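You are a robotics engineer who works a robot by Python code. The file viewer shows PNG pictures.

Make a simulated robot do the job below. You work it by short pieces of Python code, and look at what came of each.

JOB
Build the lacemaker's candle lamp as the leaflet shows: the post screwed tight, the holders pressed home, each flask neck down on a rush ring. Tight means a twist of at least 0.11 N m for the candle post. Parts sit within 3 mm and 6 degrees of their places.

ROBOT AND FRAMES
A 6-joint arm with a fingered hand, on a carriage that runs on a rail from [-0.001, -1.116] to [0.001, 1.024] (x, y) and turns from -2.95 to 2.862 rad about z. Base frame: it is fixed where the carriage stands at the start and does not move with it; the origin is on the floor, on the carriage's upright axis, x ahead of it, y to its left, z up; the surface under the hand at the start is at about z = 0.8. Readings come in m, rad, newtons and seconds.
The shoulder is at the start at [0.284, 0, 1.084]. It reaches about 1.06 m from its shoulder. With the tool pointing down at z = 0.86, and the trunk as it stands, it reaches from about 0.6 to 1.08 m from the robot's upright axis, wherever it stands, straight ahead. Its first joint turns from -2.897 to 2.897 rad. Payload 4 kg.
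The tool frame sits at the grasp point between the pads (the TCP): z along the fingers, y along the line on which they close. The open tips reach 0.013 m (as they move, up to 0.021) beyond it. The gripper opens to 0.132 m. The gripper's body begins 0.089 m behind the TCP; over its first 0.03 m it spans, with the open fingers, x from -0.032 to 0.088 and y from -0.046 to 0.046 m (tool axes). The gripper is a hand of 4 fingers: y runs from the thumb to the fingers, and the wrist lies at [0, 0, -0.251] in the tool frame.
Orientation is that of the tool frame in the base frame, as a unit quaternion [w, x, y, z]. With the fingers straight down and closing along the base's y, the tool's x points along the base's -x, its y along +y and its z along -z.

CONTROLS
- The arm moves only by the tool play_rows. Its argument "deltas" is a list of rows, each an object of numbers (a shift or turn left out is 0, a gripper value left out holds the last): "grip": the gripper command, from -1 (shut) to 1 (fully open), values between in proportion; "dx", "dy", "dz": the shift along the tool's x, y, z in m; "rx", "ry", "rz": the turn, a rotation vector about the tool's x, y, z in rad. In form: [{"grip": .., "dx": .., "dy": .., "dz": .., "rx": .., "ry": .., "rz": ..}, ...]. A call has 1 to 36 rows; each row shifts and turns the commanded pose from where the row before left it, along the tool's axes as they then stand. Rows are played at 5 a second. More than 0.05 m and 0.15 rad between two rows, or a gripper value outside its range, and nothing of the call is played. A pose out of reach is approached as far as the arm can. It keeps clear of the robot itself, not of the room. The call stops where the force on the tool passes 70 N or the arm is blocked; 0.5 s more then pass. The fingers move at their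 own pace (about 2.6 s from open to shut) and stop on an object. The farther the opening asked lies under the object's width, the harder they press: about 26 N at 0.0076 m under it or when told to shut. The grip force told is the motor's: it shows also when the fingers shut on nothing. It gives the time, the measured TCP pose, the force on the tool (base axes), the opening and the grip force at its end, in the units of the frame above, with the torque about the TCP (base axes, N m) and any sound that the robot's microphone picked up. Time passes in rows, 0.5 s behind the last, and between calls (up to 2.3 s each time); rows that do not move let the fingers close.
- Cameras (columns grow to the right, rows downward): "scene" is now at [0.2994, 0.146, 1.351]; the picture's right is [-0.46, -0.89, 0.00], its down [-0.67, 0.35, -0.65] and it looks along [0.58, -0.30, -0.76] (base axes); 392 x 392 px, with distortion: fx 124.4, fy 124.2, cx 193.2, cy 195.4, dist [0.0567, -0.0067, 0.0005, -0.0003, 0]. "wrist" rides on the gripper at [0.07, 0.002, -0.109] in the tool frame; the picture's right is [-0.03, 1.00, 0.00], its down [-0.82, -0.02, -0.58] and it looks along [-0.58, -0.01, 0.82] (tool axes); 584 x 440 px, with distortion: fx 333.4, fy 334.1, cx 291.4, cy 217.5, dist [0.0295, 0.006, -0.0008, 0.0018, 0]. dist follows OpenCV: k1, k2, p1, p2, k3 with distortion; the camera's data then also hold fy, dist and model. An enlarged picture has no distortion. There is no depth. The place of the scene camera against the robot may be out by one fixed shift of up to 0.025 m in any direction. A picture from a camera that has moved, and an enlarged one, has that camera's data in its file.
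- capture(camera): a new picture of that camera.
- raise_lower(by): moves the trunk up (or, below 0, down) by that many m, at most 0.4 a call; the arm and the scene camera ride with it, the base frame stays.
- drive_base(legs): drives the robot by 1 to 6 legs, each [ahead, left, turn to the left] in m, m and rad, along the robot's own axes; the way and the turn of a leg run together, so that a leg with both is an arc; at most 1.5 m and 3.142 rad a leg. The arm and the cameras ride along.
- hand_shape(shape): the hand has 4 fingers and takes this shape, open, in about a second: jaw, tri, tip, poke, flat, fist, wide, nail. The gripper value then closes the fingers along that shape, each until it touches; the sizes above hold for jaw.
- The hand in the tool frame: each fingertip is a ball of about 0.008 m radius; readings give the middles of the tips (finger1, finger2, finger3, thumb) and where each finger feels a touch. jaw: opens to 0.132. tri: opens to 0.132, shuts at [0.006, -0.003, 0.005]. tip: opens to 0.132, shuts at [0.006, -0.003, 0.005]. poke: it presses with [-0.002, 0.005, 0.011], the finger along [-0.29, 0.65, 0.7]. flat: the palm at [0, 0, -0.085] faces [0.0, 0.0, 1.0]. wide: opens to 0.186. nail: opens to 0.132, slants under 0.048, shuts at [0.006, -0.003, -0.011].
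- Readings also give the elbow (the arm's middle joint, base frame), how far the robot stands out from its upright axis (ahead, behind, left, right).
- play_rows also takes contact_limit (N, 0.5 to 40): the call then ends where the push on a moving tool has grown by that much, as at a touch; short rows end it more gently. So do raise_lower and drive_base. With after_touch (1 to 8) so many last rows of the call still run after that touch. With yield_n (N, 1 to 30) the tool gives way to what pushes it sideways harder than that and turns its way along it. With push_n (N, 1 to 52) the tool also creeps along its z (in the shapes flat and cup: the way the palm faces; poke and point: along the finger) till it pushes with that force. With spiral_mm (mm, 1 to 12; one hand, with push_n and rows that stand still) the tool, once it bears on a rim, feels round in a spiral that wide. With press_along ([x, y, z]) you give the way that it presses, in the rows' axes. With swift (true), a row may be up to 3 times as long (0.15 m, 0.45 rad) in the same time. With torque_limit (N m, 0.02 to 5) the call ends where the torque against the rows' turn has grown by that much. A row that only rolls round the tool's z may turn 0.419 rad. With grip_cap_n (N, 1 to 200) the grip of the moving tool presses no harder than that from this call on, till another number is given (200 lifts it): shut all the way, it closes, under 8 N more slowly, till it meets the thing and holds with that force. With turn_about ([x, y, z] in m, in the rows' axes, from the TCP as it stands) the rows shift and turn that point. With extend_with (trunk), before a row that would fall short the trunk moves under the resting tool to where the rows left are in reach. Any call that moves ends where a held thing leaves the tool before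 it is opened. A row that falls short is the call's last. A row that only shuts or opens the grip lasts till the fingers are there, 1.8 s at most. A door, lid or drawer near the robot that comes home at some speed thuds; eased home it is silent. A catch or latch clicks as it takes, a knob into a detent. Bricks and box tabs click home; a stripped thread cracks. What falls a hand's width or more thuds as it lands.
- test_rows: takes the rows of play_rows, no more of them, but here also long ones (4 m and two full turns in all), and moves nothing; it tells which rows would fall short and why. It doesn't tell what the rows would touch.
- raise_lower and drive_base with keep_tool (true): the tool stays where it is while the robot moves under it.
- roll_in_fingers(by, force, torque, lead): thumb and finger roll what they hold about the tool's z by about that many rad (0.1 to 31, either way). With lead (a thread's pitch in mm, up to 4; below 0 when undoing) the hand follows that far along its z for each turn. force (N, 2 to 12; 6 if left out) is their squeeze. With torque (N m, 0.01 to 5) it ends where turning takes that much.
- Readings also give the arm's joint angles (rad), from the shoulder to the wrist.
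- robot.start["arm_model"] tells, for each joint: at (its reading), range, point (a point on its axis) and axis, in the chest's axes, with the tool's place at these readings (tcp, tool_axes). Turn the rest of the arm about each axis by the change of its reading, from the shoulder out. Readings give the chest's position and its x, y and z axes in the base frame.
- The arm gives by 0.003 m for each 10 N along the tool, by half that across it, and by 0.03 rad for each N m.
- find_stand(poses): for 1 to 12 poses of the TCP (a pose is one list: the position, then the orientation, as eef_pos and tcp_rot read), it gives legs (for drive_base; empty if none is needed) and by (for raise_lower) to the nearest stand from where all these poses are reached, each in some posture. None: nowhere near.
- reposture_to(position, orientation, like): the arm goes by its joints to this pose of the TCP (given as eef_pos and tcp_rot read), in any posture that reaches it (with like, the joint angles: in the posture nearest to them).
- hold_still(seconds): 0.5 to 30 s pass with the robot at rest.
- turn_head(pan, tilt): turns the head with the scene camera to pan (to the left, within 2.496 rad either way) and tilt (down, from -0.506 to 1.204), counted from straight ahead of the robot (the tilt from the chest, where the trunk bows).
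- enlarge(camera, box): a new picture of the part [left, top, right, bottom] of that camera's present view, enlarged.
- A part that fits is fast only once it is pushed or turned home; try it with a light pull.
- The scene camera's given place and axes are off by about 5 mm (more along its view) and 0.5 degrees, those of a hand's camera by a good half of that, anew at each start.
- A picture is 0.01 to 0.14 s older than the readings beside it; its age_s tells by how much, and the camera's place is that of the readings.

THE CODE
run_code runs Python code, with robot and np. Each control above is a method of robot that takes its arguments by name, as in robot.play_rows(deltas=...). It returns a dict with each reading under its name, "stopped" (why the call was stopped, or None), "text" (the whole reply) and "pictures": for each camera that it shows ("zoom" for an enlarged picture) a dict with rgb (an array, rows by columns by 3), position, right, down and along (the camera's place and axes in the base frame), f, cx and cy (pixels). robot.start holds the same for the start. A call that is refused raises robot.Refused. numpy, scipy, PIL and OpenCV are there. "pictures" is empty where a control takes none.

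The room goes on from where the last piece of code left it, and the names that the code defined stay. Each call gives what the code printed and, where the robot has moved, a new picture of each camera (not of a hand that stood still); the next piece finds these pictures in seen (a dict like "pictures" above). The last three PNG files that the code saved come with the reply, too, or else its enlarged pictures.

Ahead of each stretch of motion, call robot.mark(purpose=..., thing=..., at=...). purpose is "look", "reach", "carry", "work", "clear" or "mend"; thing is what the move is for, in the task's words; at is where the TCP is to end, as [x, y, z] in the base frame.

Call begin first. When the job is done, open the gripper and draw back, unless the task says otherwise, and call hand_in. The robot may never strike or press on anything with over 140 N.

Request:
begin()

```text
The code runs in /workdir/runs/start0.
t: 0.0
eef_pos: [0.5776, -0.4779, 1.1277]
tcp_rot: [0.001, 0.0, 1.0, -0.001]
ft_force: [-0.6, -0.4, 0.7]
ft_torque: [0.01, 0.02, 0.0]
width: 0.132
gripper_force: 0.1
shape: jaw
fingertips: [[0.0183, 0.0744, 0.0053], [-0.0185, 0.0739, 0.0054], [-0.018, -0.0746, 0.0045], [0.0187, -0.0732, 0.0049]]
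joint angles: [1.019, 0.372, 0.0, 1.532, 0.0, 1.237, -2.59]
elbow: [0.384, -0.1618, 1.4636]
trunk travel left (down, up): [-0.4, 0.228]
robot x, y, heading: [0.0019, 0.001, 0.002]
stands out: [0.633, 0.3, 1.254, 1.346]
chest position: [0.2841, 0.0004, 1.0842]
chest axes: [[1.0, 0.0, 0.0], [0.0, 1.0, 0.0], [0.0, 0.0, 1.0]]
head pan, tilt: [-0.475, 0.859]
at 0 s; pictures: scene, wrist
```

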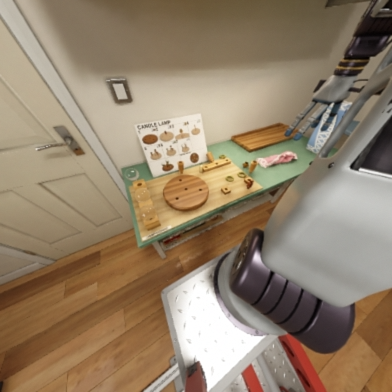

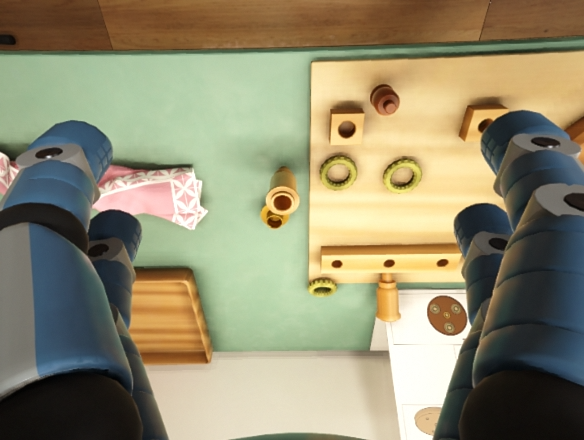

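```python
from PIL import Image
print(robot.start.keys())
print(robot.start['arm_model'])
for k,v in robot.start['pictures'].items():
    print(k,{a:b for a,b in v.items() if a!='rgb'})
r=robot.enlarge(camera='scene',box=[130,105,215,190])
z=r['pictures']['zoom']; print({a:b for a,b in z.items() if a!='rgb'}, z['rgb'].shape)
Image.fromarray(z['rgb']).save('a.png')
r=robot.enlarge(camera='scene',box=[120,135,270,255])
z=r['pictures']['zoom']; print({a:b for a,b in z.items() if a!='rgb'}, z['rgb'].shape)
Image.fromarray(z['rgb']).save('b.png')
```

```text
dict_keys(['stopped', 'text', 't', 'eef_pos', 'tcp_rot', 'ft_force', 'ft_torque', 'width', 'gripper_force', 'shape', 'fingertips', 'joint angles', 'elbow', 'trunk travel left (down, up)', 'robot x, y, heading', 'stands out', 'chest position', 'chest axes', 'head pan, tilt', 'pictures', 'arm_model'])
{'at': [1.01945, 0.37193, 0.0, 1.5331, -0.00017, 1.23674, -2.59024], 'range': [[-2.86234, 2.86234], [-1.46608, 2.05949], [0.0, 0.0], [0.03491, 2.56563], [-2.86234, 2.86234], [-2.00713, 2.00713], [-3.00197, 3.00197]], 'point': [[0.0, 0.0, -0.1625], [0.0, 0.0, 0.0], [0.0242, -0.0394, 0.1185], [0.1003, -0.163, 0.3805], [0.1667, -0.271, 0.3788], [0.2932, -0.4768, 0.295], [0.2932, -0.4768, 0.225]], 'axis': [[0.0, 0.0, -1.0], [0.8518, 0.5239, 0.0], [0.0, 0.0, 0.0], [0.8518, 0.5239, 0.0], [0.4949, -0.8047, -0.328], [0.8518, 0.5239, -0.0001], [-0.0001, 0.0, -1.0]], 'slides': [False, False, False, False, False, False, False], 'tcp': [0.2932, -0.4768, 0.0436], 'tool_axes': [[-1.0, -0.0001, 0.0001], [-0.0001, 1.0, 0.0], [-0.0001, 0.0, -1.0]]}
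scene {'position': array([0.2994, 0.146 , 1.351 ]), 'right': array([-0.4568, -0.8896,  0.    ]), 'down': array([-0.6735,  0.3458, -0.6533]), 'along': array([ 0.5811, -0.2984, -0.7571]), 'f': 124.4, 'cx': 193.2, 'cy': 195.4, 'fy': 124.2, 'dist': array([ 0.0567, -0.0067,  0.0005, -0.0003,  0.    ]), 'model': 'radial', 'age_s': 0.043}
wrist {'position': array([ 0.5067, -0.4756,  1.2375]), 'right': array([ 0.0251,  0.9997, -0.0015]), 'down': array([ 0.8167, -0.0196,  0.5768]), 'along': array([ 0.5765, -0.0157, -0.8169]), 'f': 333.4, 'cx': 291.4, 'cy': 217.5, 'fy': 334.1, 'dist': array([ 0.0295,  0.006 , -0.0008,  0.0018,  0.    ]), 'model': 'radial', 'age_s': 0.027}
{'position': array([0.2994, 0.146 , 1.351 ]), 'right': array([-0.4568, -0.8896,  0.    ]), 'down': array([-0.6735,  0.3458, -0.6533]), 'along': array([ 0.5811, -0.2984, -0.7571]), 'f': 580.2, 'cx': 290.4, 'cy': 414.0, 'age_s': 0.043} (392, 392, 3)
{'position': array([0.2994, 0.146 , 1.351 ]), 'right': array([-0.4568, -0.8896,  0.    ]), 'down': array([-0.6735,  0.3458, -0.6533]), 'along': array([ 0.5811, -0.2984, -0.7571]), 'f': 331.2, 'cx': 191.3, 'cy': 197.1, 'age_s': 0.043} (392, 392, 3)
at 0 s; pictures: a.png, b.png
```

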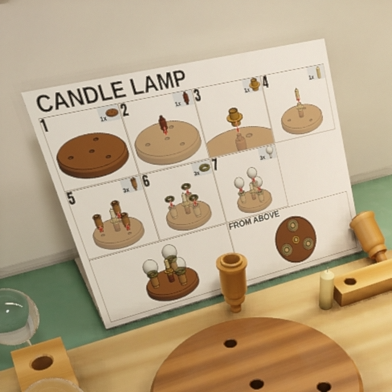

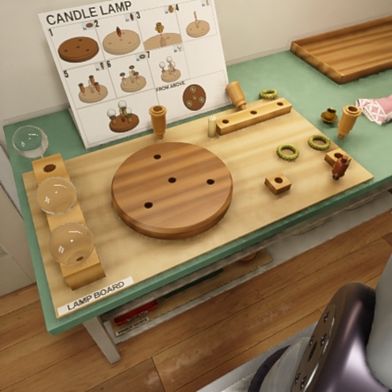

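```python
def zoom(cam,box,name=None,scale=2):
    r=robot.enlarge(camera=cam,box=box)
    z=r['pictures']['zoom']
    if name:
        im=Image.fromarray(z['rgb']); 
        if scale!=1: im=im.resize((int(im.width*scale),int(im.height*scale)),Image.LANCZOS)
        im.save(name)
    return z
zoom('scene',[137,117,177,157],'a.png')
zoom('scene',[167,110,207,150],'b.png')
zoom('scene',[142,135,202,180],'c.png')
```

```text
at 0 s; pictures: a.png, b.png, c.png
```

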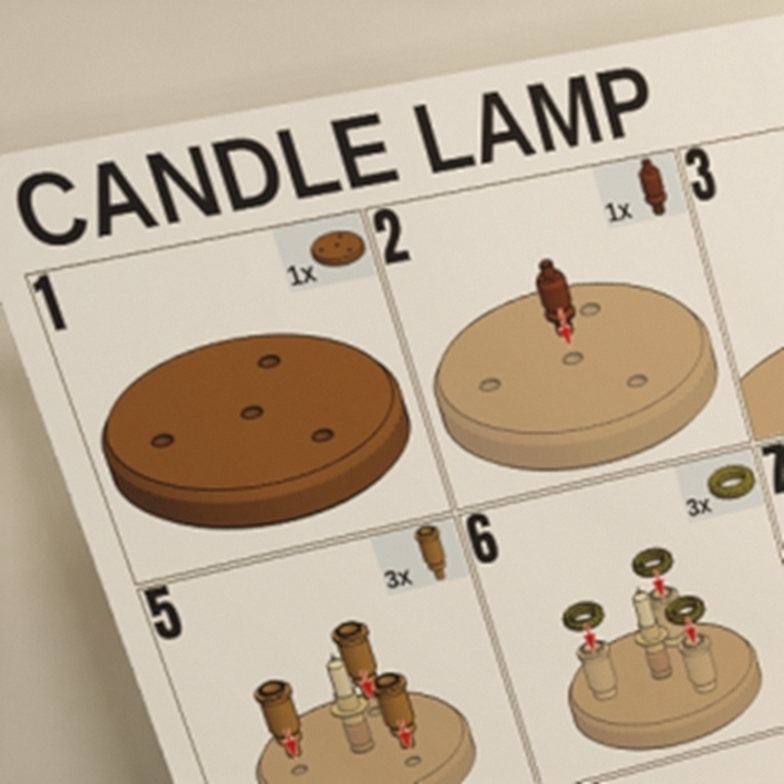

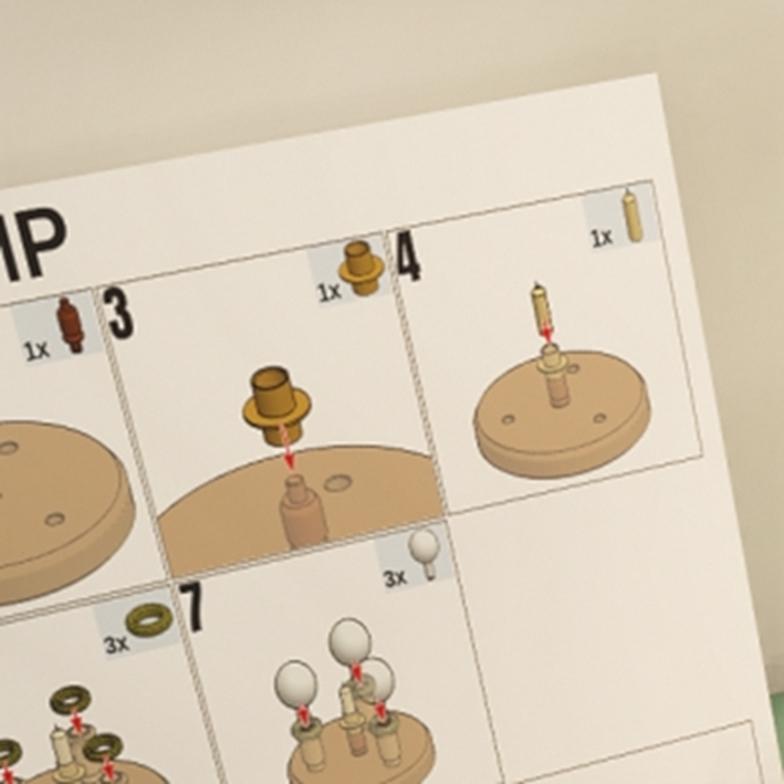

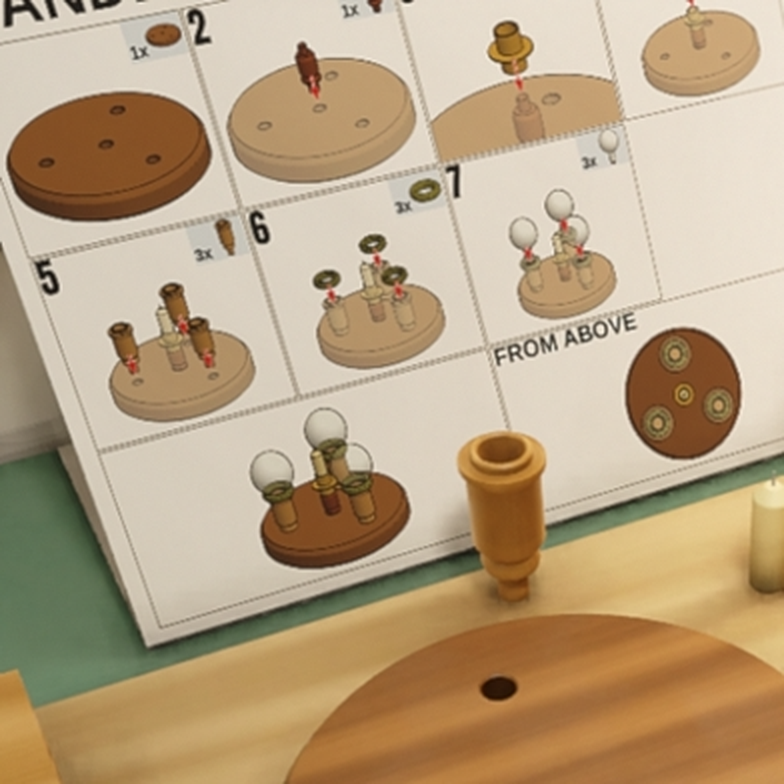

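```python
zoom('scene',[118,158,178,238],'a.png')
zoom('scene',[195,143,245,193],'b.png')
zoom('scene',[220,150,270,200],'c.png')
```

```text
at 0 s; pictures: a.png, b.png, c.png
```

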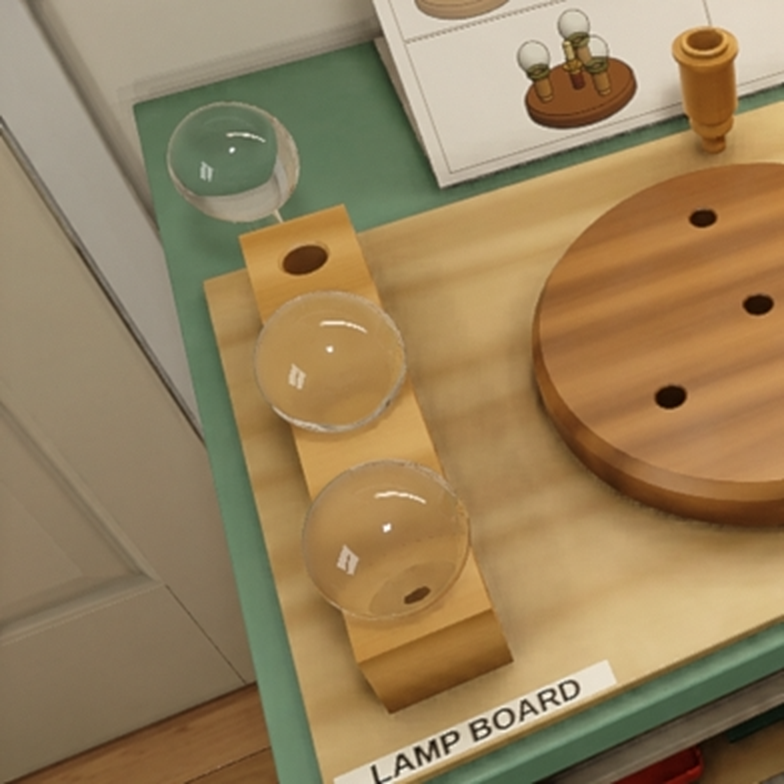

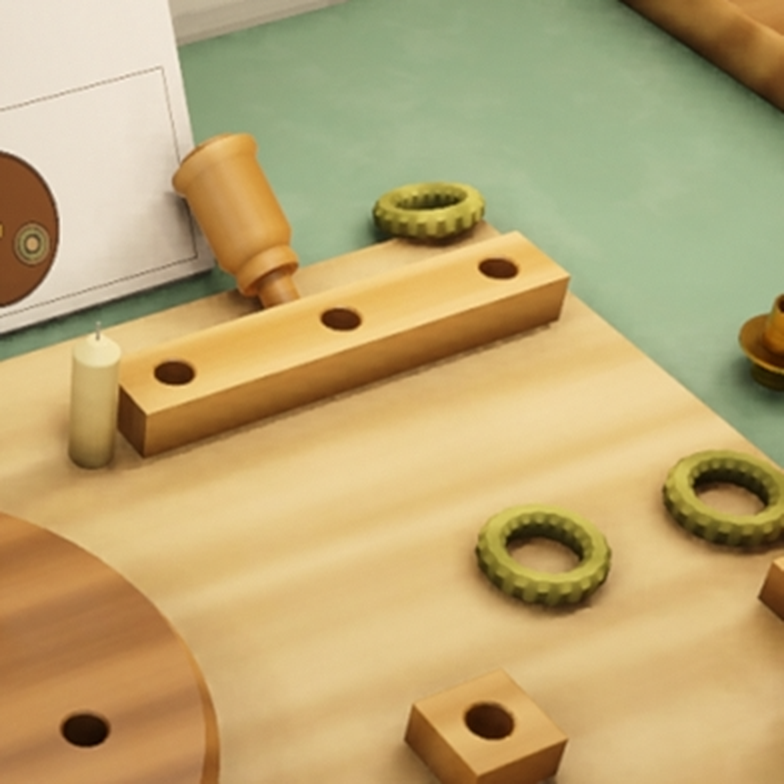

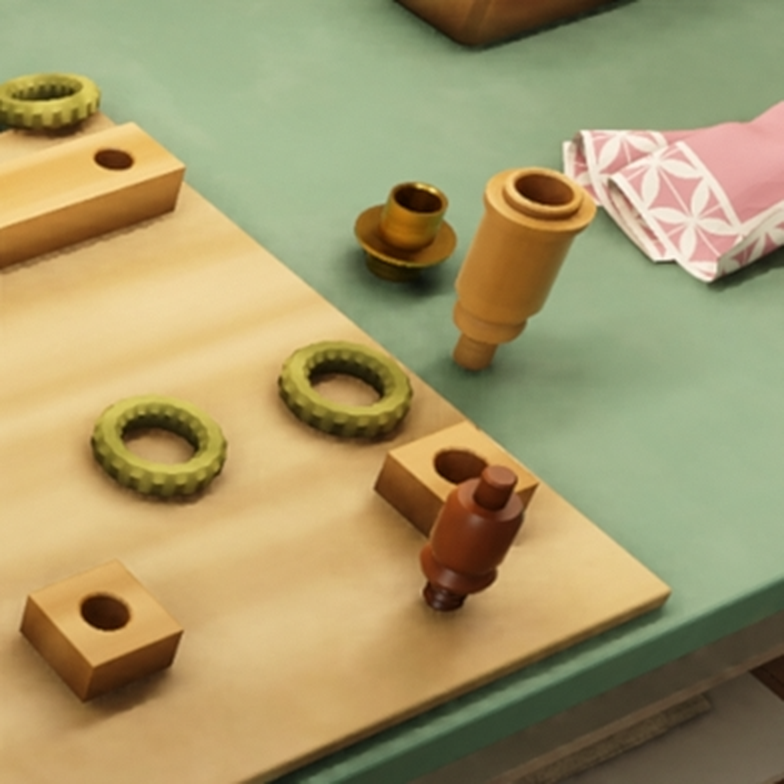

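```python
zoom('wrist',[250,70,440,213],'a.png')
zoom('wrist',[290,220,450,340],'b.png')
zoom('wrist',[380,280,540,440],'c.png')
```

```text
at 0 s; pictures: a.png, b.png, c.png
```

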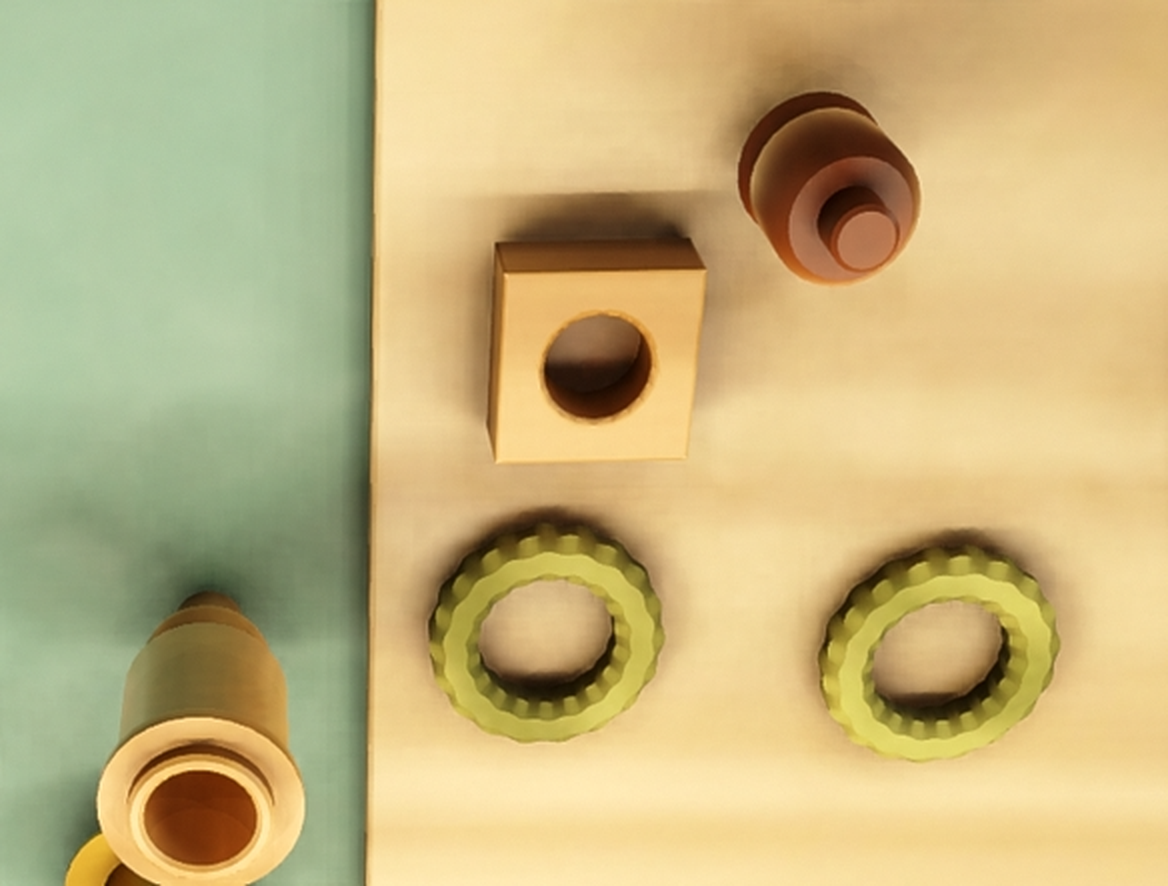

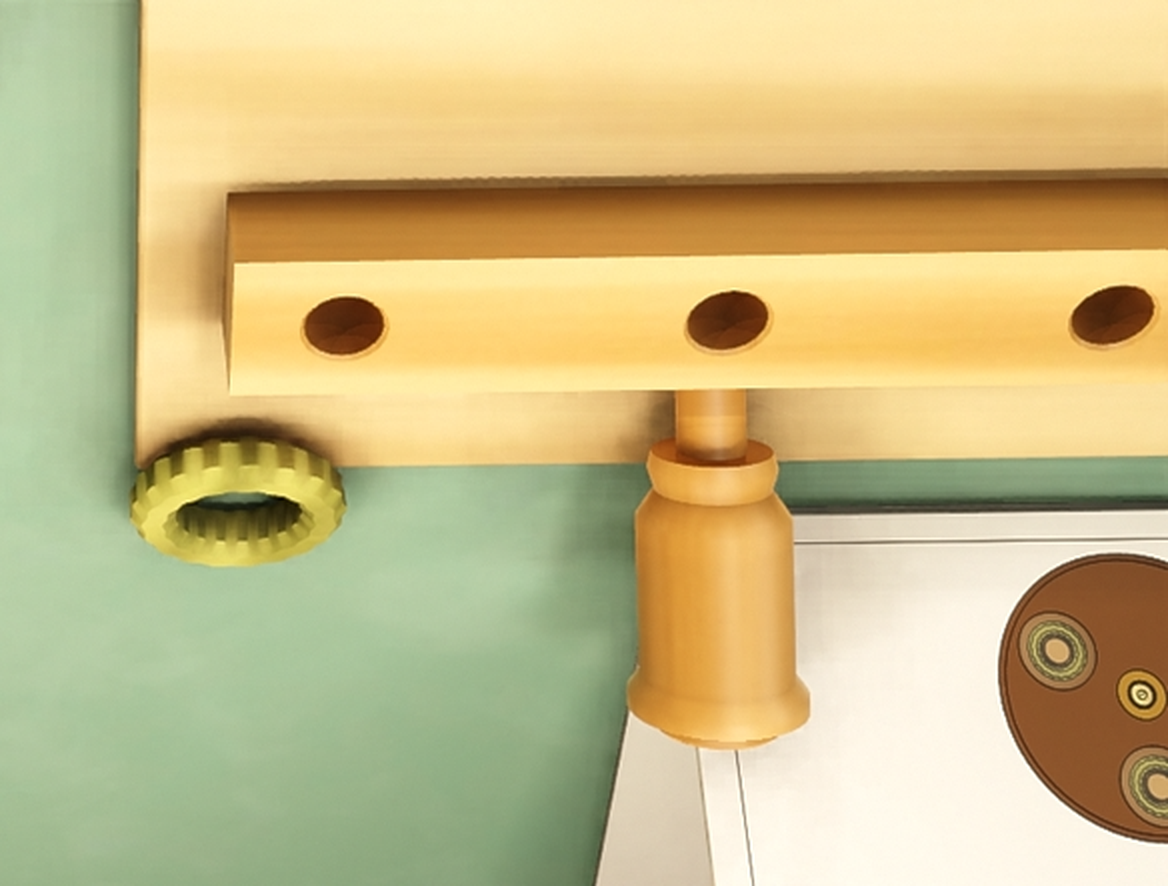

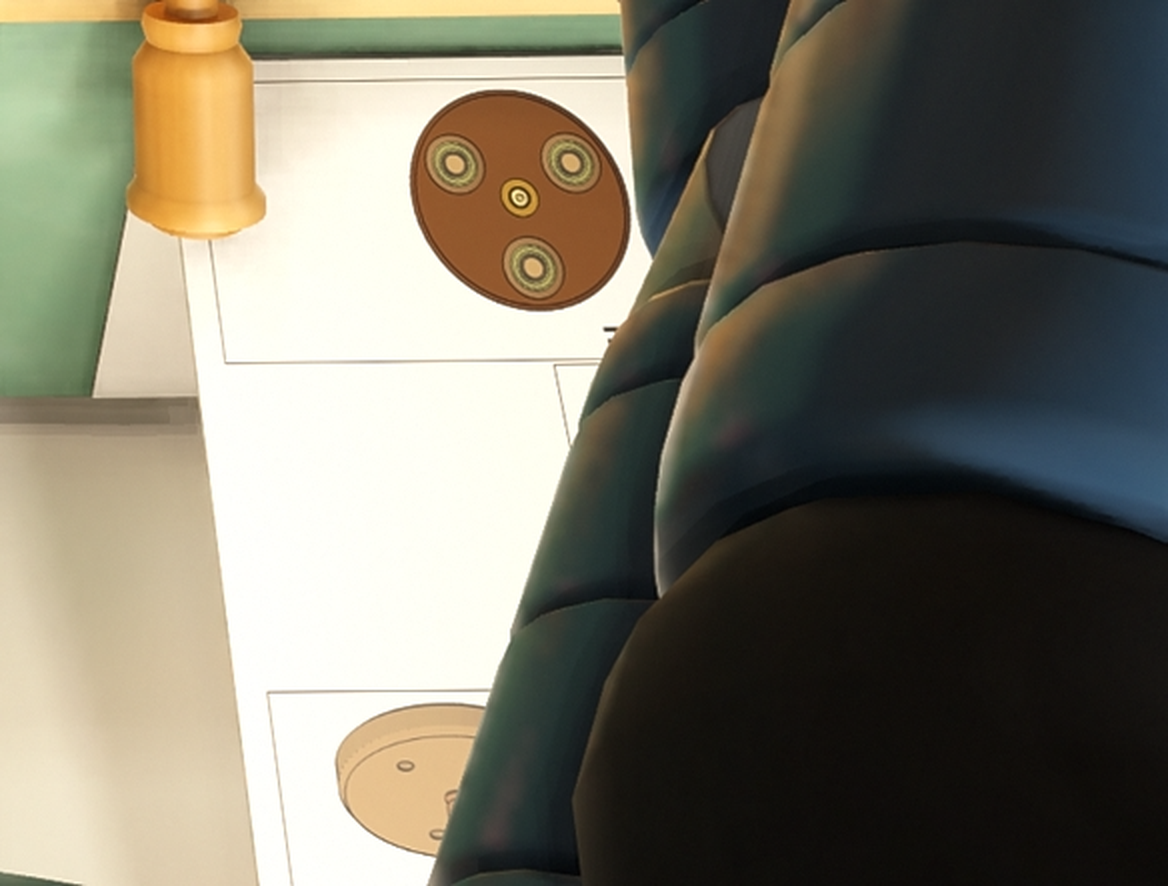

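```python
import cv2, pickle
from scipy.spatial.transform import Rotation as Rot
from scipy.optimize import least_squares
np.set_printoptions(precision=4,suppress=True,linewidth=150)
def ray(c,u,v):
    if 'dist' in c and c.get('dist') is not None:
        K=np.array([[c['f'],0,c['cx']],[0,c.get('fy',c['f']),c['cy']],[0,0,1]])
        p=cv2.undistortPoints(np.array([[[u,v]]],float),K,np.array(c['dist']))[0,0]
    else: p=[(u-c['cx'])/c['f'],(v-c['cy'])/c['f']]
    d=p[0]*c['right']+p[1]*c['down']+c['along']
    return np.array(c['position']),d/np.linalg.norm(d)
def onz(c,u,v,z):
    o,d=ray(c,u,v); return o+d*(z-o[2])/d[2]
def proj(c,P):
    P=np.atleast_2d(P)-c['position']
    x=P@c['right']/(P@c['along']); y=P@c['down']/(P@c['along'])
    if 'dist' in c and c.get('dist') is not None:
        k1,k2,p1,p2,k3=c['dist']; r2=x*x+y*y; k=1+k1*r2+k2*r2**2+k3*r2**3
        x,y=x*k+2*p1*x*y+p2*(r2+2*x*x), y*k+p1*(r2+2*y*y)+2*p2*x*y
        return np.c_[c['f']*x+c['cx'],c.get('fy',c['f'])*y+c['cy']]
    return np.c_[c['f']*x+c['cx'],c['f']*y+c['cy']]
def tri(*rays):
    A=np.zeros((3,3));b=np.zeros(3)
    for o,d in rays:
        M=np.eye(3)-np.outer(d,d);A+=M;b+=M@o
    P=np.linalg.solve(A,b)
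    return P,[float(np.linalg.norm(np.cross(P-o,d))) for o,d in rays]
Z={}
Z['s_fl1']=zoom('scene',[120,161,150,191],'a.png')
Z['s_fl2']=zoom('scene',[128,178,178,228],'b.png')
Z['s_base']=zoom('scene',[158,162,214,218],'c.png')
for k in Z: print(k,Z[k]['f'],Z[k]['cx'],Z[k]['cy'],Z[k]['rgb'].shape)
```

```text
s_fl1 1636.9 950.3 449.2 (392, 392, 3)
s_fl2 977.3 507.7 136.6 (392, 392, 3)
s_base 872.3 245.9 233.5 (392, 392, 3)
at 0 s; pictures: a.png, b.png, c.png
```

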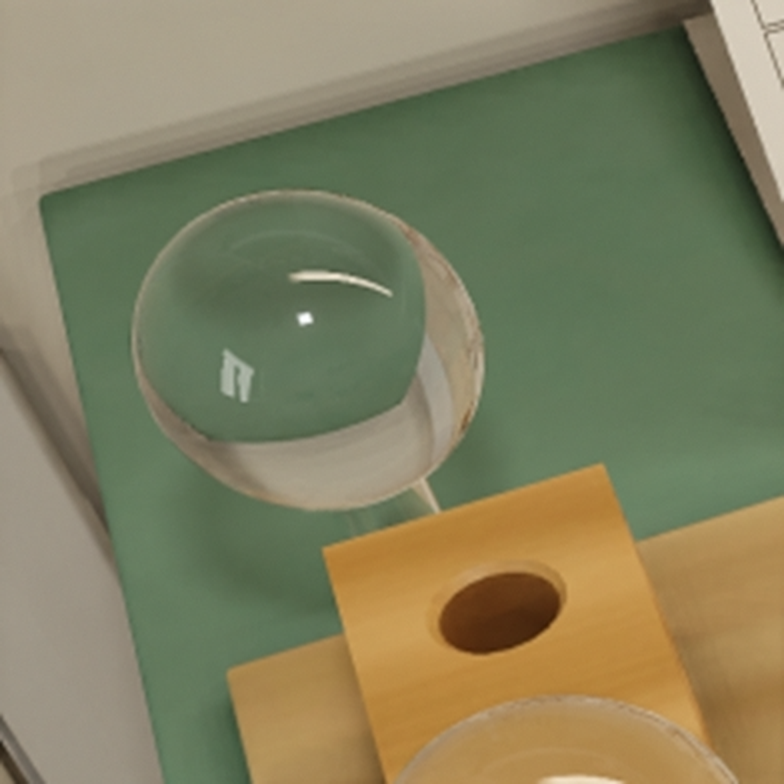

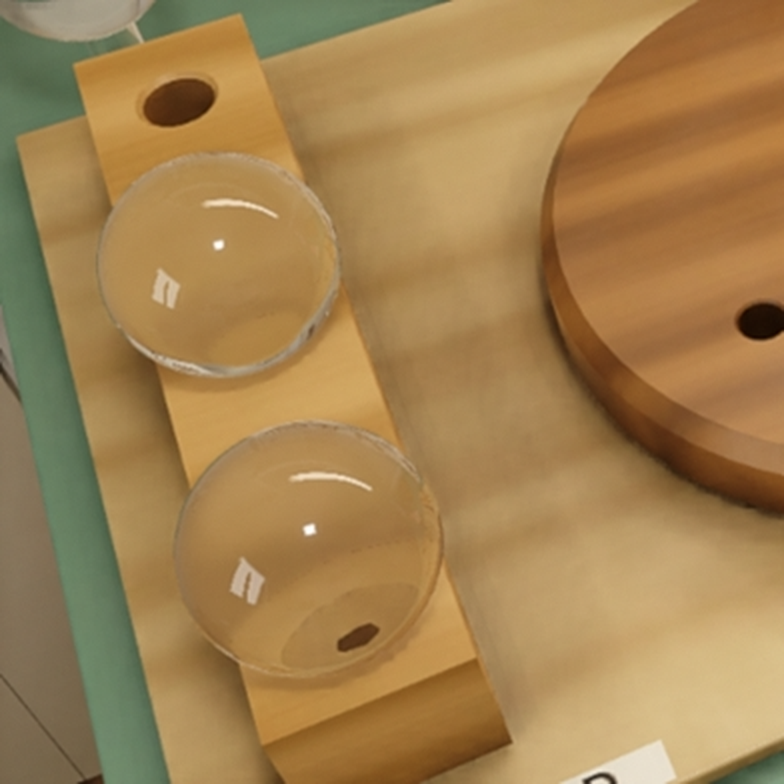

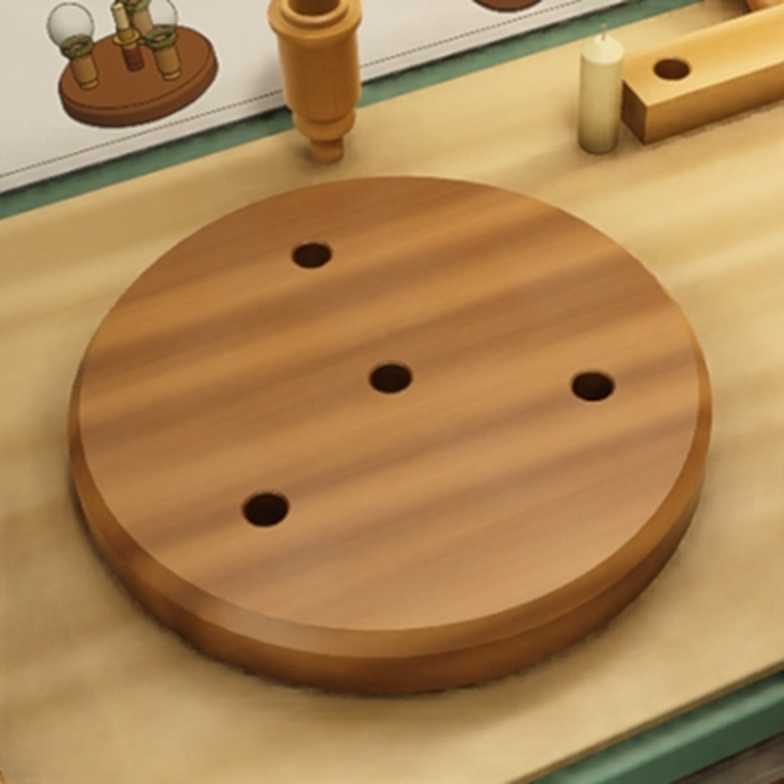

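```python
Z['s_b']=zoom('scene',[195,143,245,193])
Z['s_c']=zoom('scene',[220,150,270,200])
Z['w_a']=zoom('wrist',[250,70,440,213])
Z['w_b']=zoom('wrist',[290,220,450,340])
def R2(k,u,v): return ray(Z[k],(u+.5)/2-.5,(v+.5)/2-.5)
pairs={
 'post top':(('s_c',497,478),('w_a',865,237)),
 'blk hole':(('s_c',461,467),('w_a',598,367)),
 'holderA top':(('s_c',544,189),('w_a',201,817)),
 'ring1':(('s_c',345,380),('w_a',546,645)),
 'ring2':(('s_c',160,436),('w_a',938,667)),
 'rackhole1':(('s_b',498,268),('w_b',345,326)),
 'rackhole2':(('s_b',341,318),('w_b',729,321)),
 'rackhole3':(('s_b',174,372),('w_b',1114,316)),
 'rackcorner':(('s_b',570,276),('w_b',234,263)),
 'rackcornerb':(('s_b',560,321),('w_b',229,194)),
 'ring3':(('s_b',429,199),('w_b',239,521)),
 'holderB top':(('s_b',212,148),('w_b',718,728)),
 'holderB neck':(('s_b',276,280),('w_b',712,455)),
}
for k,(a,b) in pairs.items():
    P,e=tri(R2(*a),R2(*b)); print(k,P,np.round(e,4))
```

```text
post top [ 0.6157 -0.3754  0.8803] [0.0039 0.0039]
blk hole [ 0.6535 -0.4129  0.8393] [0.0035 0.0035]
holderA top [ 0.7195 -0.4927  0.9   ] [0.0028 0.0028]
ring1 [ 0.7207 -0.4183  0.8305] [0.0029 0.0029]
ring2 [ 0.7291 -0.3304  0.829 ] [0.003 0.003]
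rackhole1 [ 0.8733 -0.4134  0.8459] [0.0012 0.0012]
rackhole2 [ 0.8751 -0.3303  0.8447] [0.0012 0.0012]
rackhole3 [ 0.877  -0.2466  0.843 ] [0.0012 0.0012]
rackcorner [ 0.8537 -0.438   0.8463] [0.0017 0.0017]
rackcornerb [ 0.8527 -0.4376  0.824 ] [0.0023 0.0023]
ring3 [ 0.9486 -0.4331  0.8332] [0.0006 0.0006]
holderB top [ 0.9773 -0.3248  0.8733] [0. 0.]
holderB neck [ 0.9206 -0.3265  0.8391] [0.0021 0.0021]
at 0 s; pictures: 017_zoom.png, 018_zoom.png, 019_zoom.png
```

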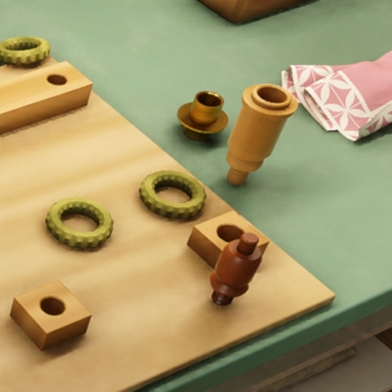

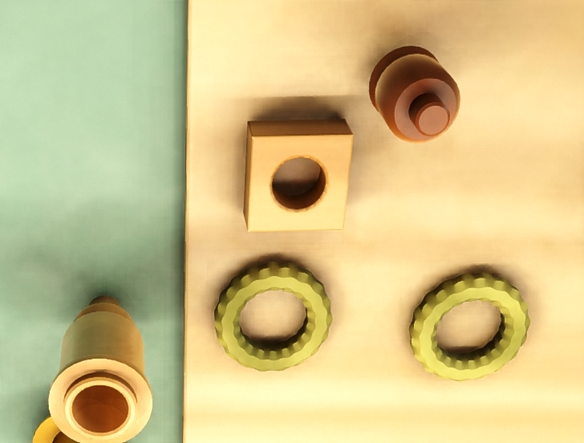

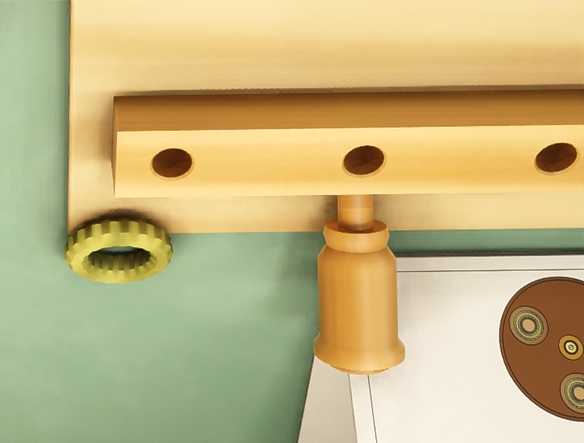

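```python
from PIL import ImageDraw
def Rq(q): return Rot.from_quat([q[1],q[2],q[3],q[0]]).as_matrix()
S=robot.start
def tips(r): return np.array(r['eef_pos'])+np.array(r['fingertips'])@Rq(r['tcp_rot']).T
def draw(c,name,pts=(),scale=2,polys=(),rad=None):
    im=Image.fromarray(c['rgb']); im=im.resize((int(im.width*scale),int(im.height*scale)),Image.LANCZOS); d=ImageDraw.Draw(im)
    for P in pts:
        u,v=(proj(c,P)[0]+.5)*scale-.5
        d.line([u-5,v,u+5,v],fill=(255,0,0)); d.line([u,v-5,u,v+5],fill=(255,0,0))
        if rad:
            rr=rad*c['f']/((P-c['position'])@c['along'])*scale
            d.ellipse([u-rr,v-rr,u+rr,v+rr],outline=(255,0,0))
    for pl in polys:
        uv=(proj(c,pl)+.5)*scale-.5
        d.line([tuple(p) for p in uv],fill=(255,0,255))
    im.save(name)
print(proj(S['pictures']['scene'],tips(S)))
Z['s_hand']=zoom('scene',[275,95,345,165])
draw(Z['s_hand'],'a.png',tips(S),scale=2.5,rad=.008)
draw(S['pictures']['wrist'],'b.png',tips(S),scale=2,rad=.008)
```

```text
[[291.1351 138.4725]
 [282.583  134.7444]
 [308.1295 126.4323]
 [317.0128 129.692 ]]
at 0 s; pictures: a.png, b.png
```

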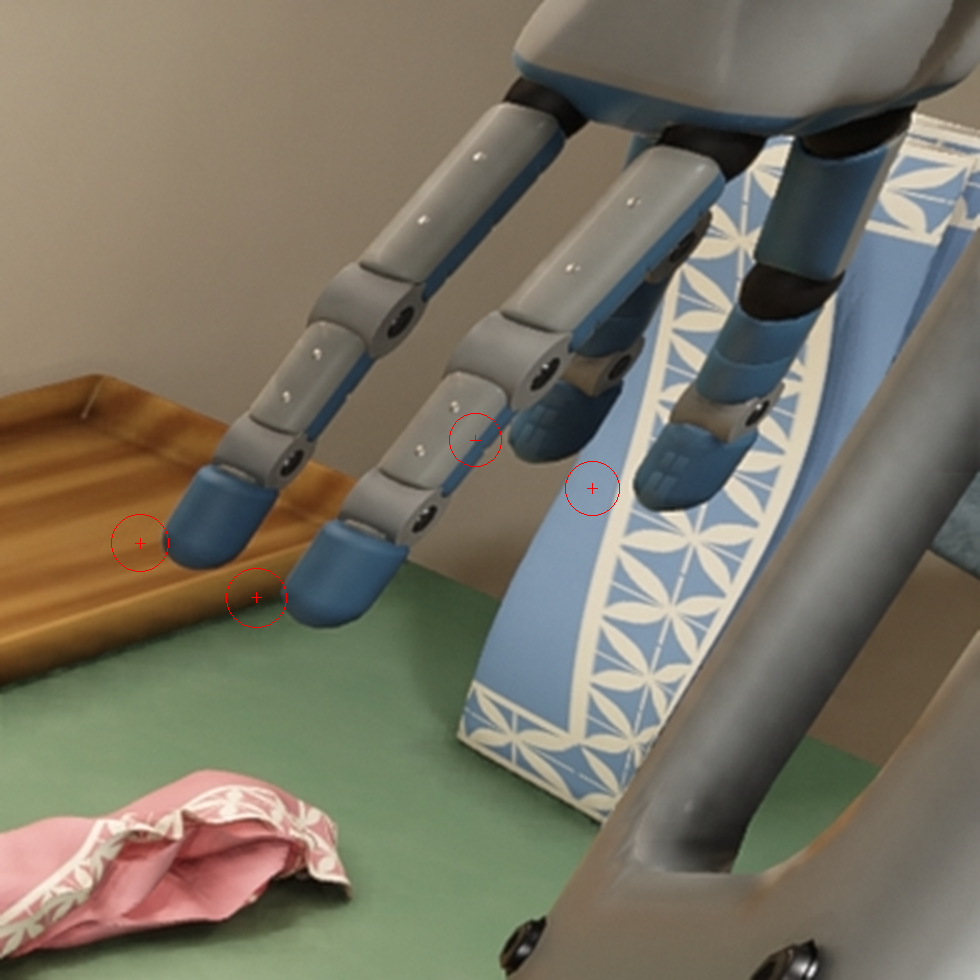

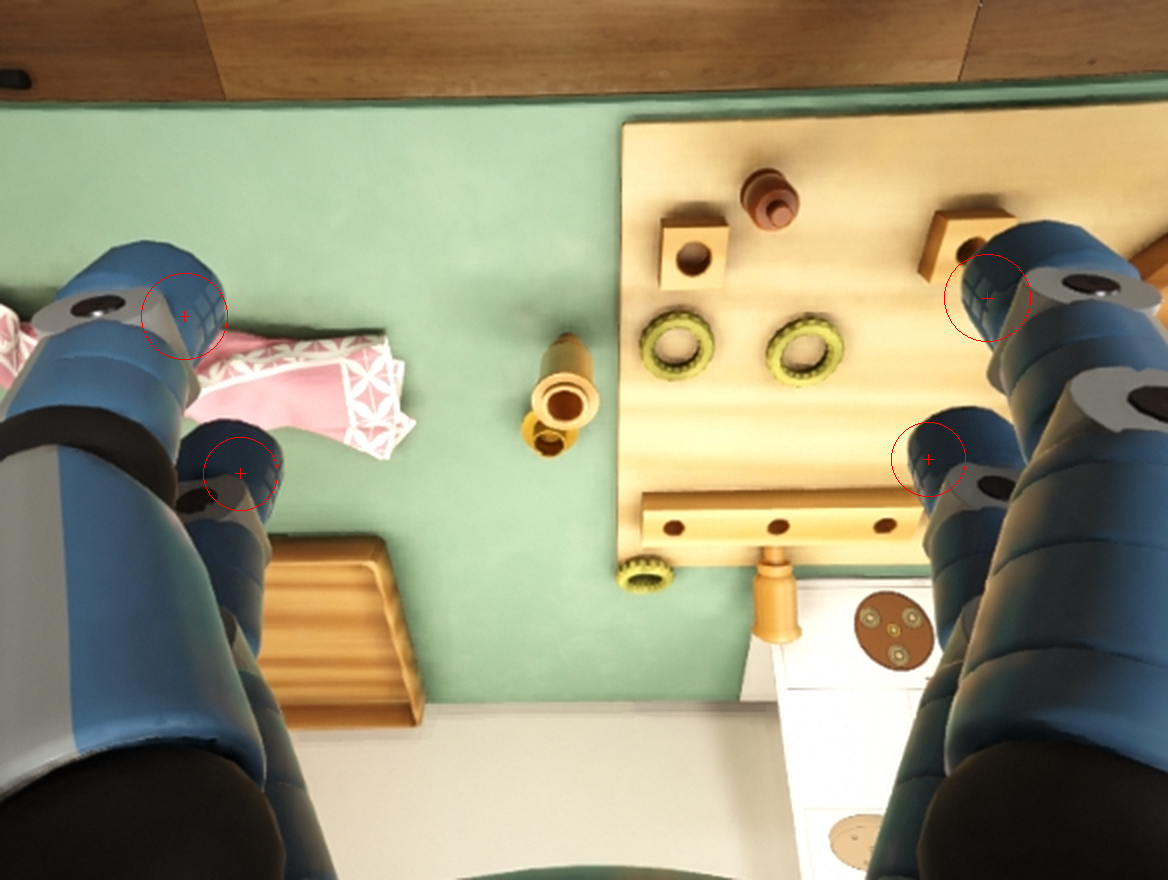

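```python
def adj(c,x):
    c=dict(c); Rm=Rot.from_rotvec(x[3:6]).as_matrix()
    c['position']=np.array(c['position'])+x[:3]
    for k in('right','down','along'): c[k]=Rm@np.array(c[k])
    return c
ftuv=np.array([[322,591],[201,536],[540,433],[662,480]])
def res(x):
    r=[]
    for k,(a,b) in pairs.items():
        if 'holderB' in k or 'ring' in k: continue
        P,e=tri(ray(adj(Z[a[0]],x),(a[1]+.5)/2-.5,(a[2]+.5)/2-.5),R2(*b)); r.append(e[0]/.0005)
    for P,uv in zip(tips(S),ftuv):
        o,d=ray(adj(Z['s_hand'],x),*((uv+.5)/2.5-.5)); r+=list(np.cross(P-o,d)/.003)
    r+=list(x[:3]/.015)+list(x[3:]/.006)
    return np.array(r)
sol=least_squares(res,np.zeros(6)+1e-4); XS=sol.x; print(XS,res(XS))
for k,(a,b) in pairs.items():
    P,e=tri(ray(adj(Z[a[0]],XS),(a[1]+.5)/2-.5,(a[2]+.5)/2-.5),R2(*b)); print(k,P,np.round(e,4))
def ortho(c,z,xr,yr,res=.001):
    xs=np.arange(xr[1],xr[0],-res); ys=np.arange(yr[1],yr[0],-res)
    X,Y=np.meshgrid(xs,ys,indexing='ij'); P=np.c_[X.ravel(),Y.ravel(),np.full(X.size,z)]
    uv=proj(c,P).reshape(*X.shape,2).astype(np.float32)
    return cv2.remap(c['rgb'],uv[...,0],uv[...,1],cv2.INTER_CUBIC)
Z['s_all']=zoom('scene',[120,125,270,255])
im=Image.fromarray(ortho(adj(Z['s_all'],XS),.81,(.5,1.15),(-.6,.4),.0008)); d=ImageDraw.Draw(im)
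for x in np.arange(.5,1.15,.1): d.line([0,(1.15-x)/.0008,15,(1.15-x)/.0008],fill='red'); d.text((16,(1.15-x)/.0008),'%.1f'%x,fill='red')
for y in np.arange(-.6,.4,.1): d.line([(.4-y)/.0008,0,(.4-y)/.0008,15],fill='red'); d.text(((.4-y)/.0008,16),'%.1f'%y,fill='red')
im.save('a.png')
```

```text
[ 0.0091  0.0079 -0.004  -0.0002  0.0035  0.002 ] [ 0.0743  0.4665  0.3606  0.4482  0.2482  0.2225  0.0785  0.9098  0.0881  0.1603 -0.299   0.1572  0.1877 -0.2646  0.1025  0.2099 -0.5316 -0.0805
  0.1336 -0.5101  0.607   0.5251 -0.2666 -0.036   0.5879  0.3389]
post top [ 0.6228 -0.3714  0.8707] [0. 0.]
blk hole [ 0.6616 -0.4101  0.8283] [0.0002 0.0002]
holderA top [ 0.7312 -0.4929  0.8872] [0.0002 0.0002]
ring1 [ 0.7306 -0.4157  0.8185] [0.0002 0.0002]
ring2 [ 0.738  -0.3257  0.8185] [0.0002 0.0002]
rackhole1 [ 0.8873 -0.411   0.8332] [0.0002 0.0002]
rackhole2 [ 0.8874 -0.3256  0.8334] [0.0001 0.0001]
rackhole3 [ 0.888  -0.2402  0.833 ] [0.0001 0.0001]
rackcorner [ 0.8677 -0.4364  0.8332] [0. 0.]
rackcornerb [ 0.8664 -0.436   0.8105] [0.0005 0.0005]
ring3 [ 0.9648 -0.4315  0.8196] [0.0003 0.0003]
holderB top [ 0.9919 -0.3201  0.8623] [0.0002 0.0002]
holderB neck [ 0.9339 -0.3218  0.8277] [0.0012 0.0012]
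at 0 s; pictures: a.png
```

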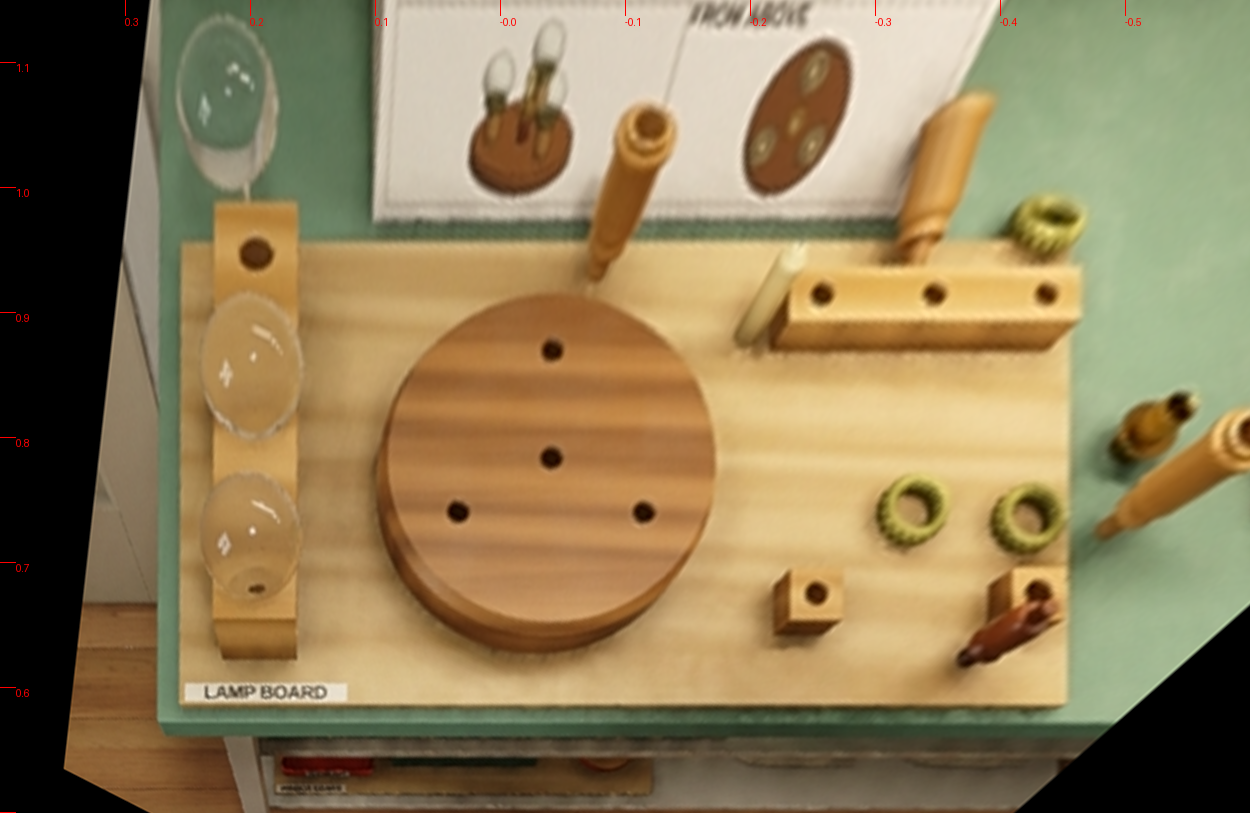

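```python
def szoom_at(P,half,cam='scene',name=None):
    base=robot.capture(camera=cam)['pictures'][cam]
    c=adj(base,XS) if cam=='scene' else base
    u,v=proj(c,np.array(P))[0]; H,W=base['rgb'].shape[:2]
    hy=half*H/W
    box=[int(max(0,round(u-half))),int(max(0,round(v-hy))),int(min(W,round(u+half))),int(min(H,round(v+hy)))]
    z=zoom(cam,box,name)
    return adj(z,XS) if cam=='scene' else z
def side(c,P,w=.035,z0=.79,z1=.91,res=.00015,axis=(0,0,1)):
    a=np.array(axis,float); P=np.array(P,float)
    h=np.cross(P-c['position'],a); h/=np.linalg.norm(h)
    ss=np.arange(-w,w,res); zs=np.arange(z1,z0,-res)
    Zg,Sg=np.meshgrid(zs,ss,indexing='ij')
    Q=np.array([P[0],P[1],0])+Zg.reshape(-1,1)*a+Sg.reshape(-1,1)*h
    uv=proj(c,Q).reshape(*Zg.shape,2).astype(np.float32)
    im=Image.fromarray(cv2.remap(c['rgb'],uv[...,0],uv[...,1],cv2.INTER_CUBIC)); d=ImageDraw.Draw(im)
    for z in np.arange(np.ceil(z0*100)/100,z1,.01):
        y=(z1-z)/res; d.line([0,y,12,y],fill='red'); d.text((13,y-5),'%.2f'%z,fill='red')
        for s in np.arange(-.03,.031,.01):
            x=(s+w)/res; d.line([x-2,y,x+2,y],fill='blue'); d.line([x,y-2,x,y+2],fill='blue')
    return im
def hcat(ims,name):
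    W=sum(i.width for i in ims);H=max(i.height for i in ims); o=Image.new('RGB',(W,H));x=0
    for i in ims: o.paste(i,(x,0));x+=i.width
    o.save(name)
cs=adj(Z['s_c'],XS); cb=adj(Z['s_b'],XS); cba=adj(Z['s_base'],XS)
def O2(c,u,v,z): return onz(c,(u+.5)/2-.5,(v+.5)/2-.5,z)
post=np.array([.6228,-.3714,.84]); hA=np.array([.7312,-.4929,.85])
sock=O2(cs,393,266,.80); print('sock',sock)
cand=O2(cb,92,455,.809); print('cand',cand)
hC=O2(cba,328,153,.809); print('hC',hC)
Z['s_post']=szoom_at(post,12); Z['s_hA']=szoom_at(hA,12); Z['s_sock']=szoom_at(sock+[0,0,.02],12); Z['s_cand']=szoom_at(cand+[0,0,.03],12); Z['s_hC']=szoom_at(hC+[0,0,.04],12)
hcat([side(Z['s_post'],post),side(Z['s_hA'],hA),side(Z['s_sock'],sock)],'a.png')
hcat([side(Z['s_cand'],cand),side(Z['s_hC'],hC)],'b.png')
```

```text
sock [ 0.798  -0.5098  0.8   ]
cand [ 0.8806 -0.1971  0.809 ]
hC [ 0.9319 -0.0771  0.809 ]
at 0 s; pictures: a.png, b.png
```

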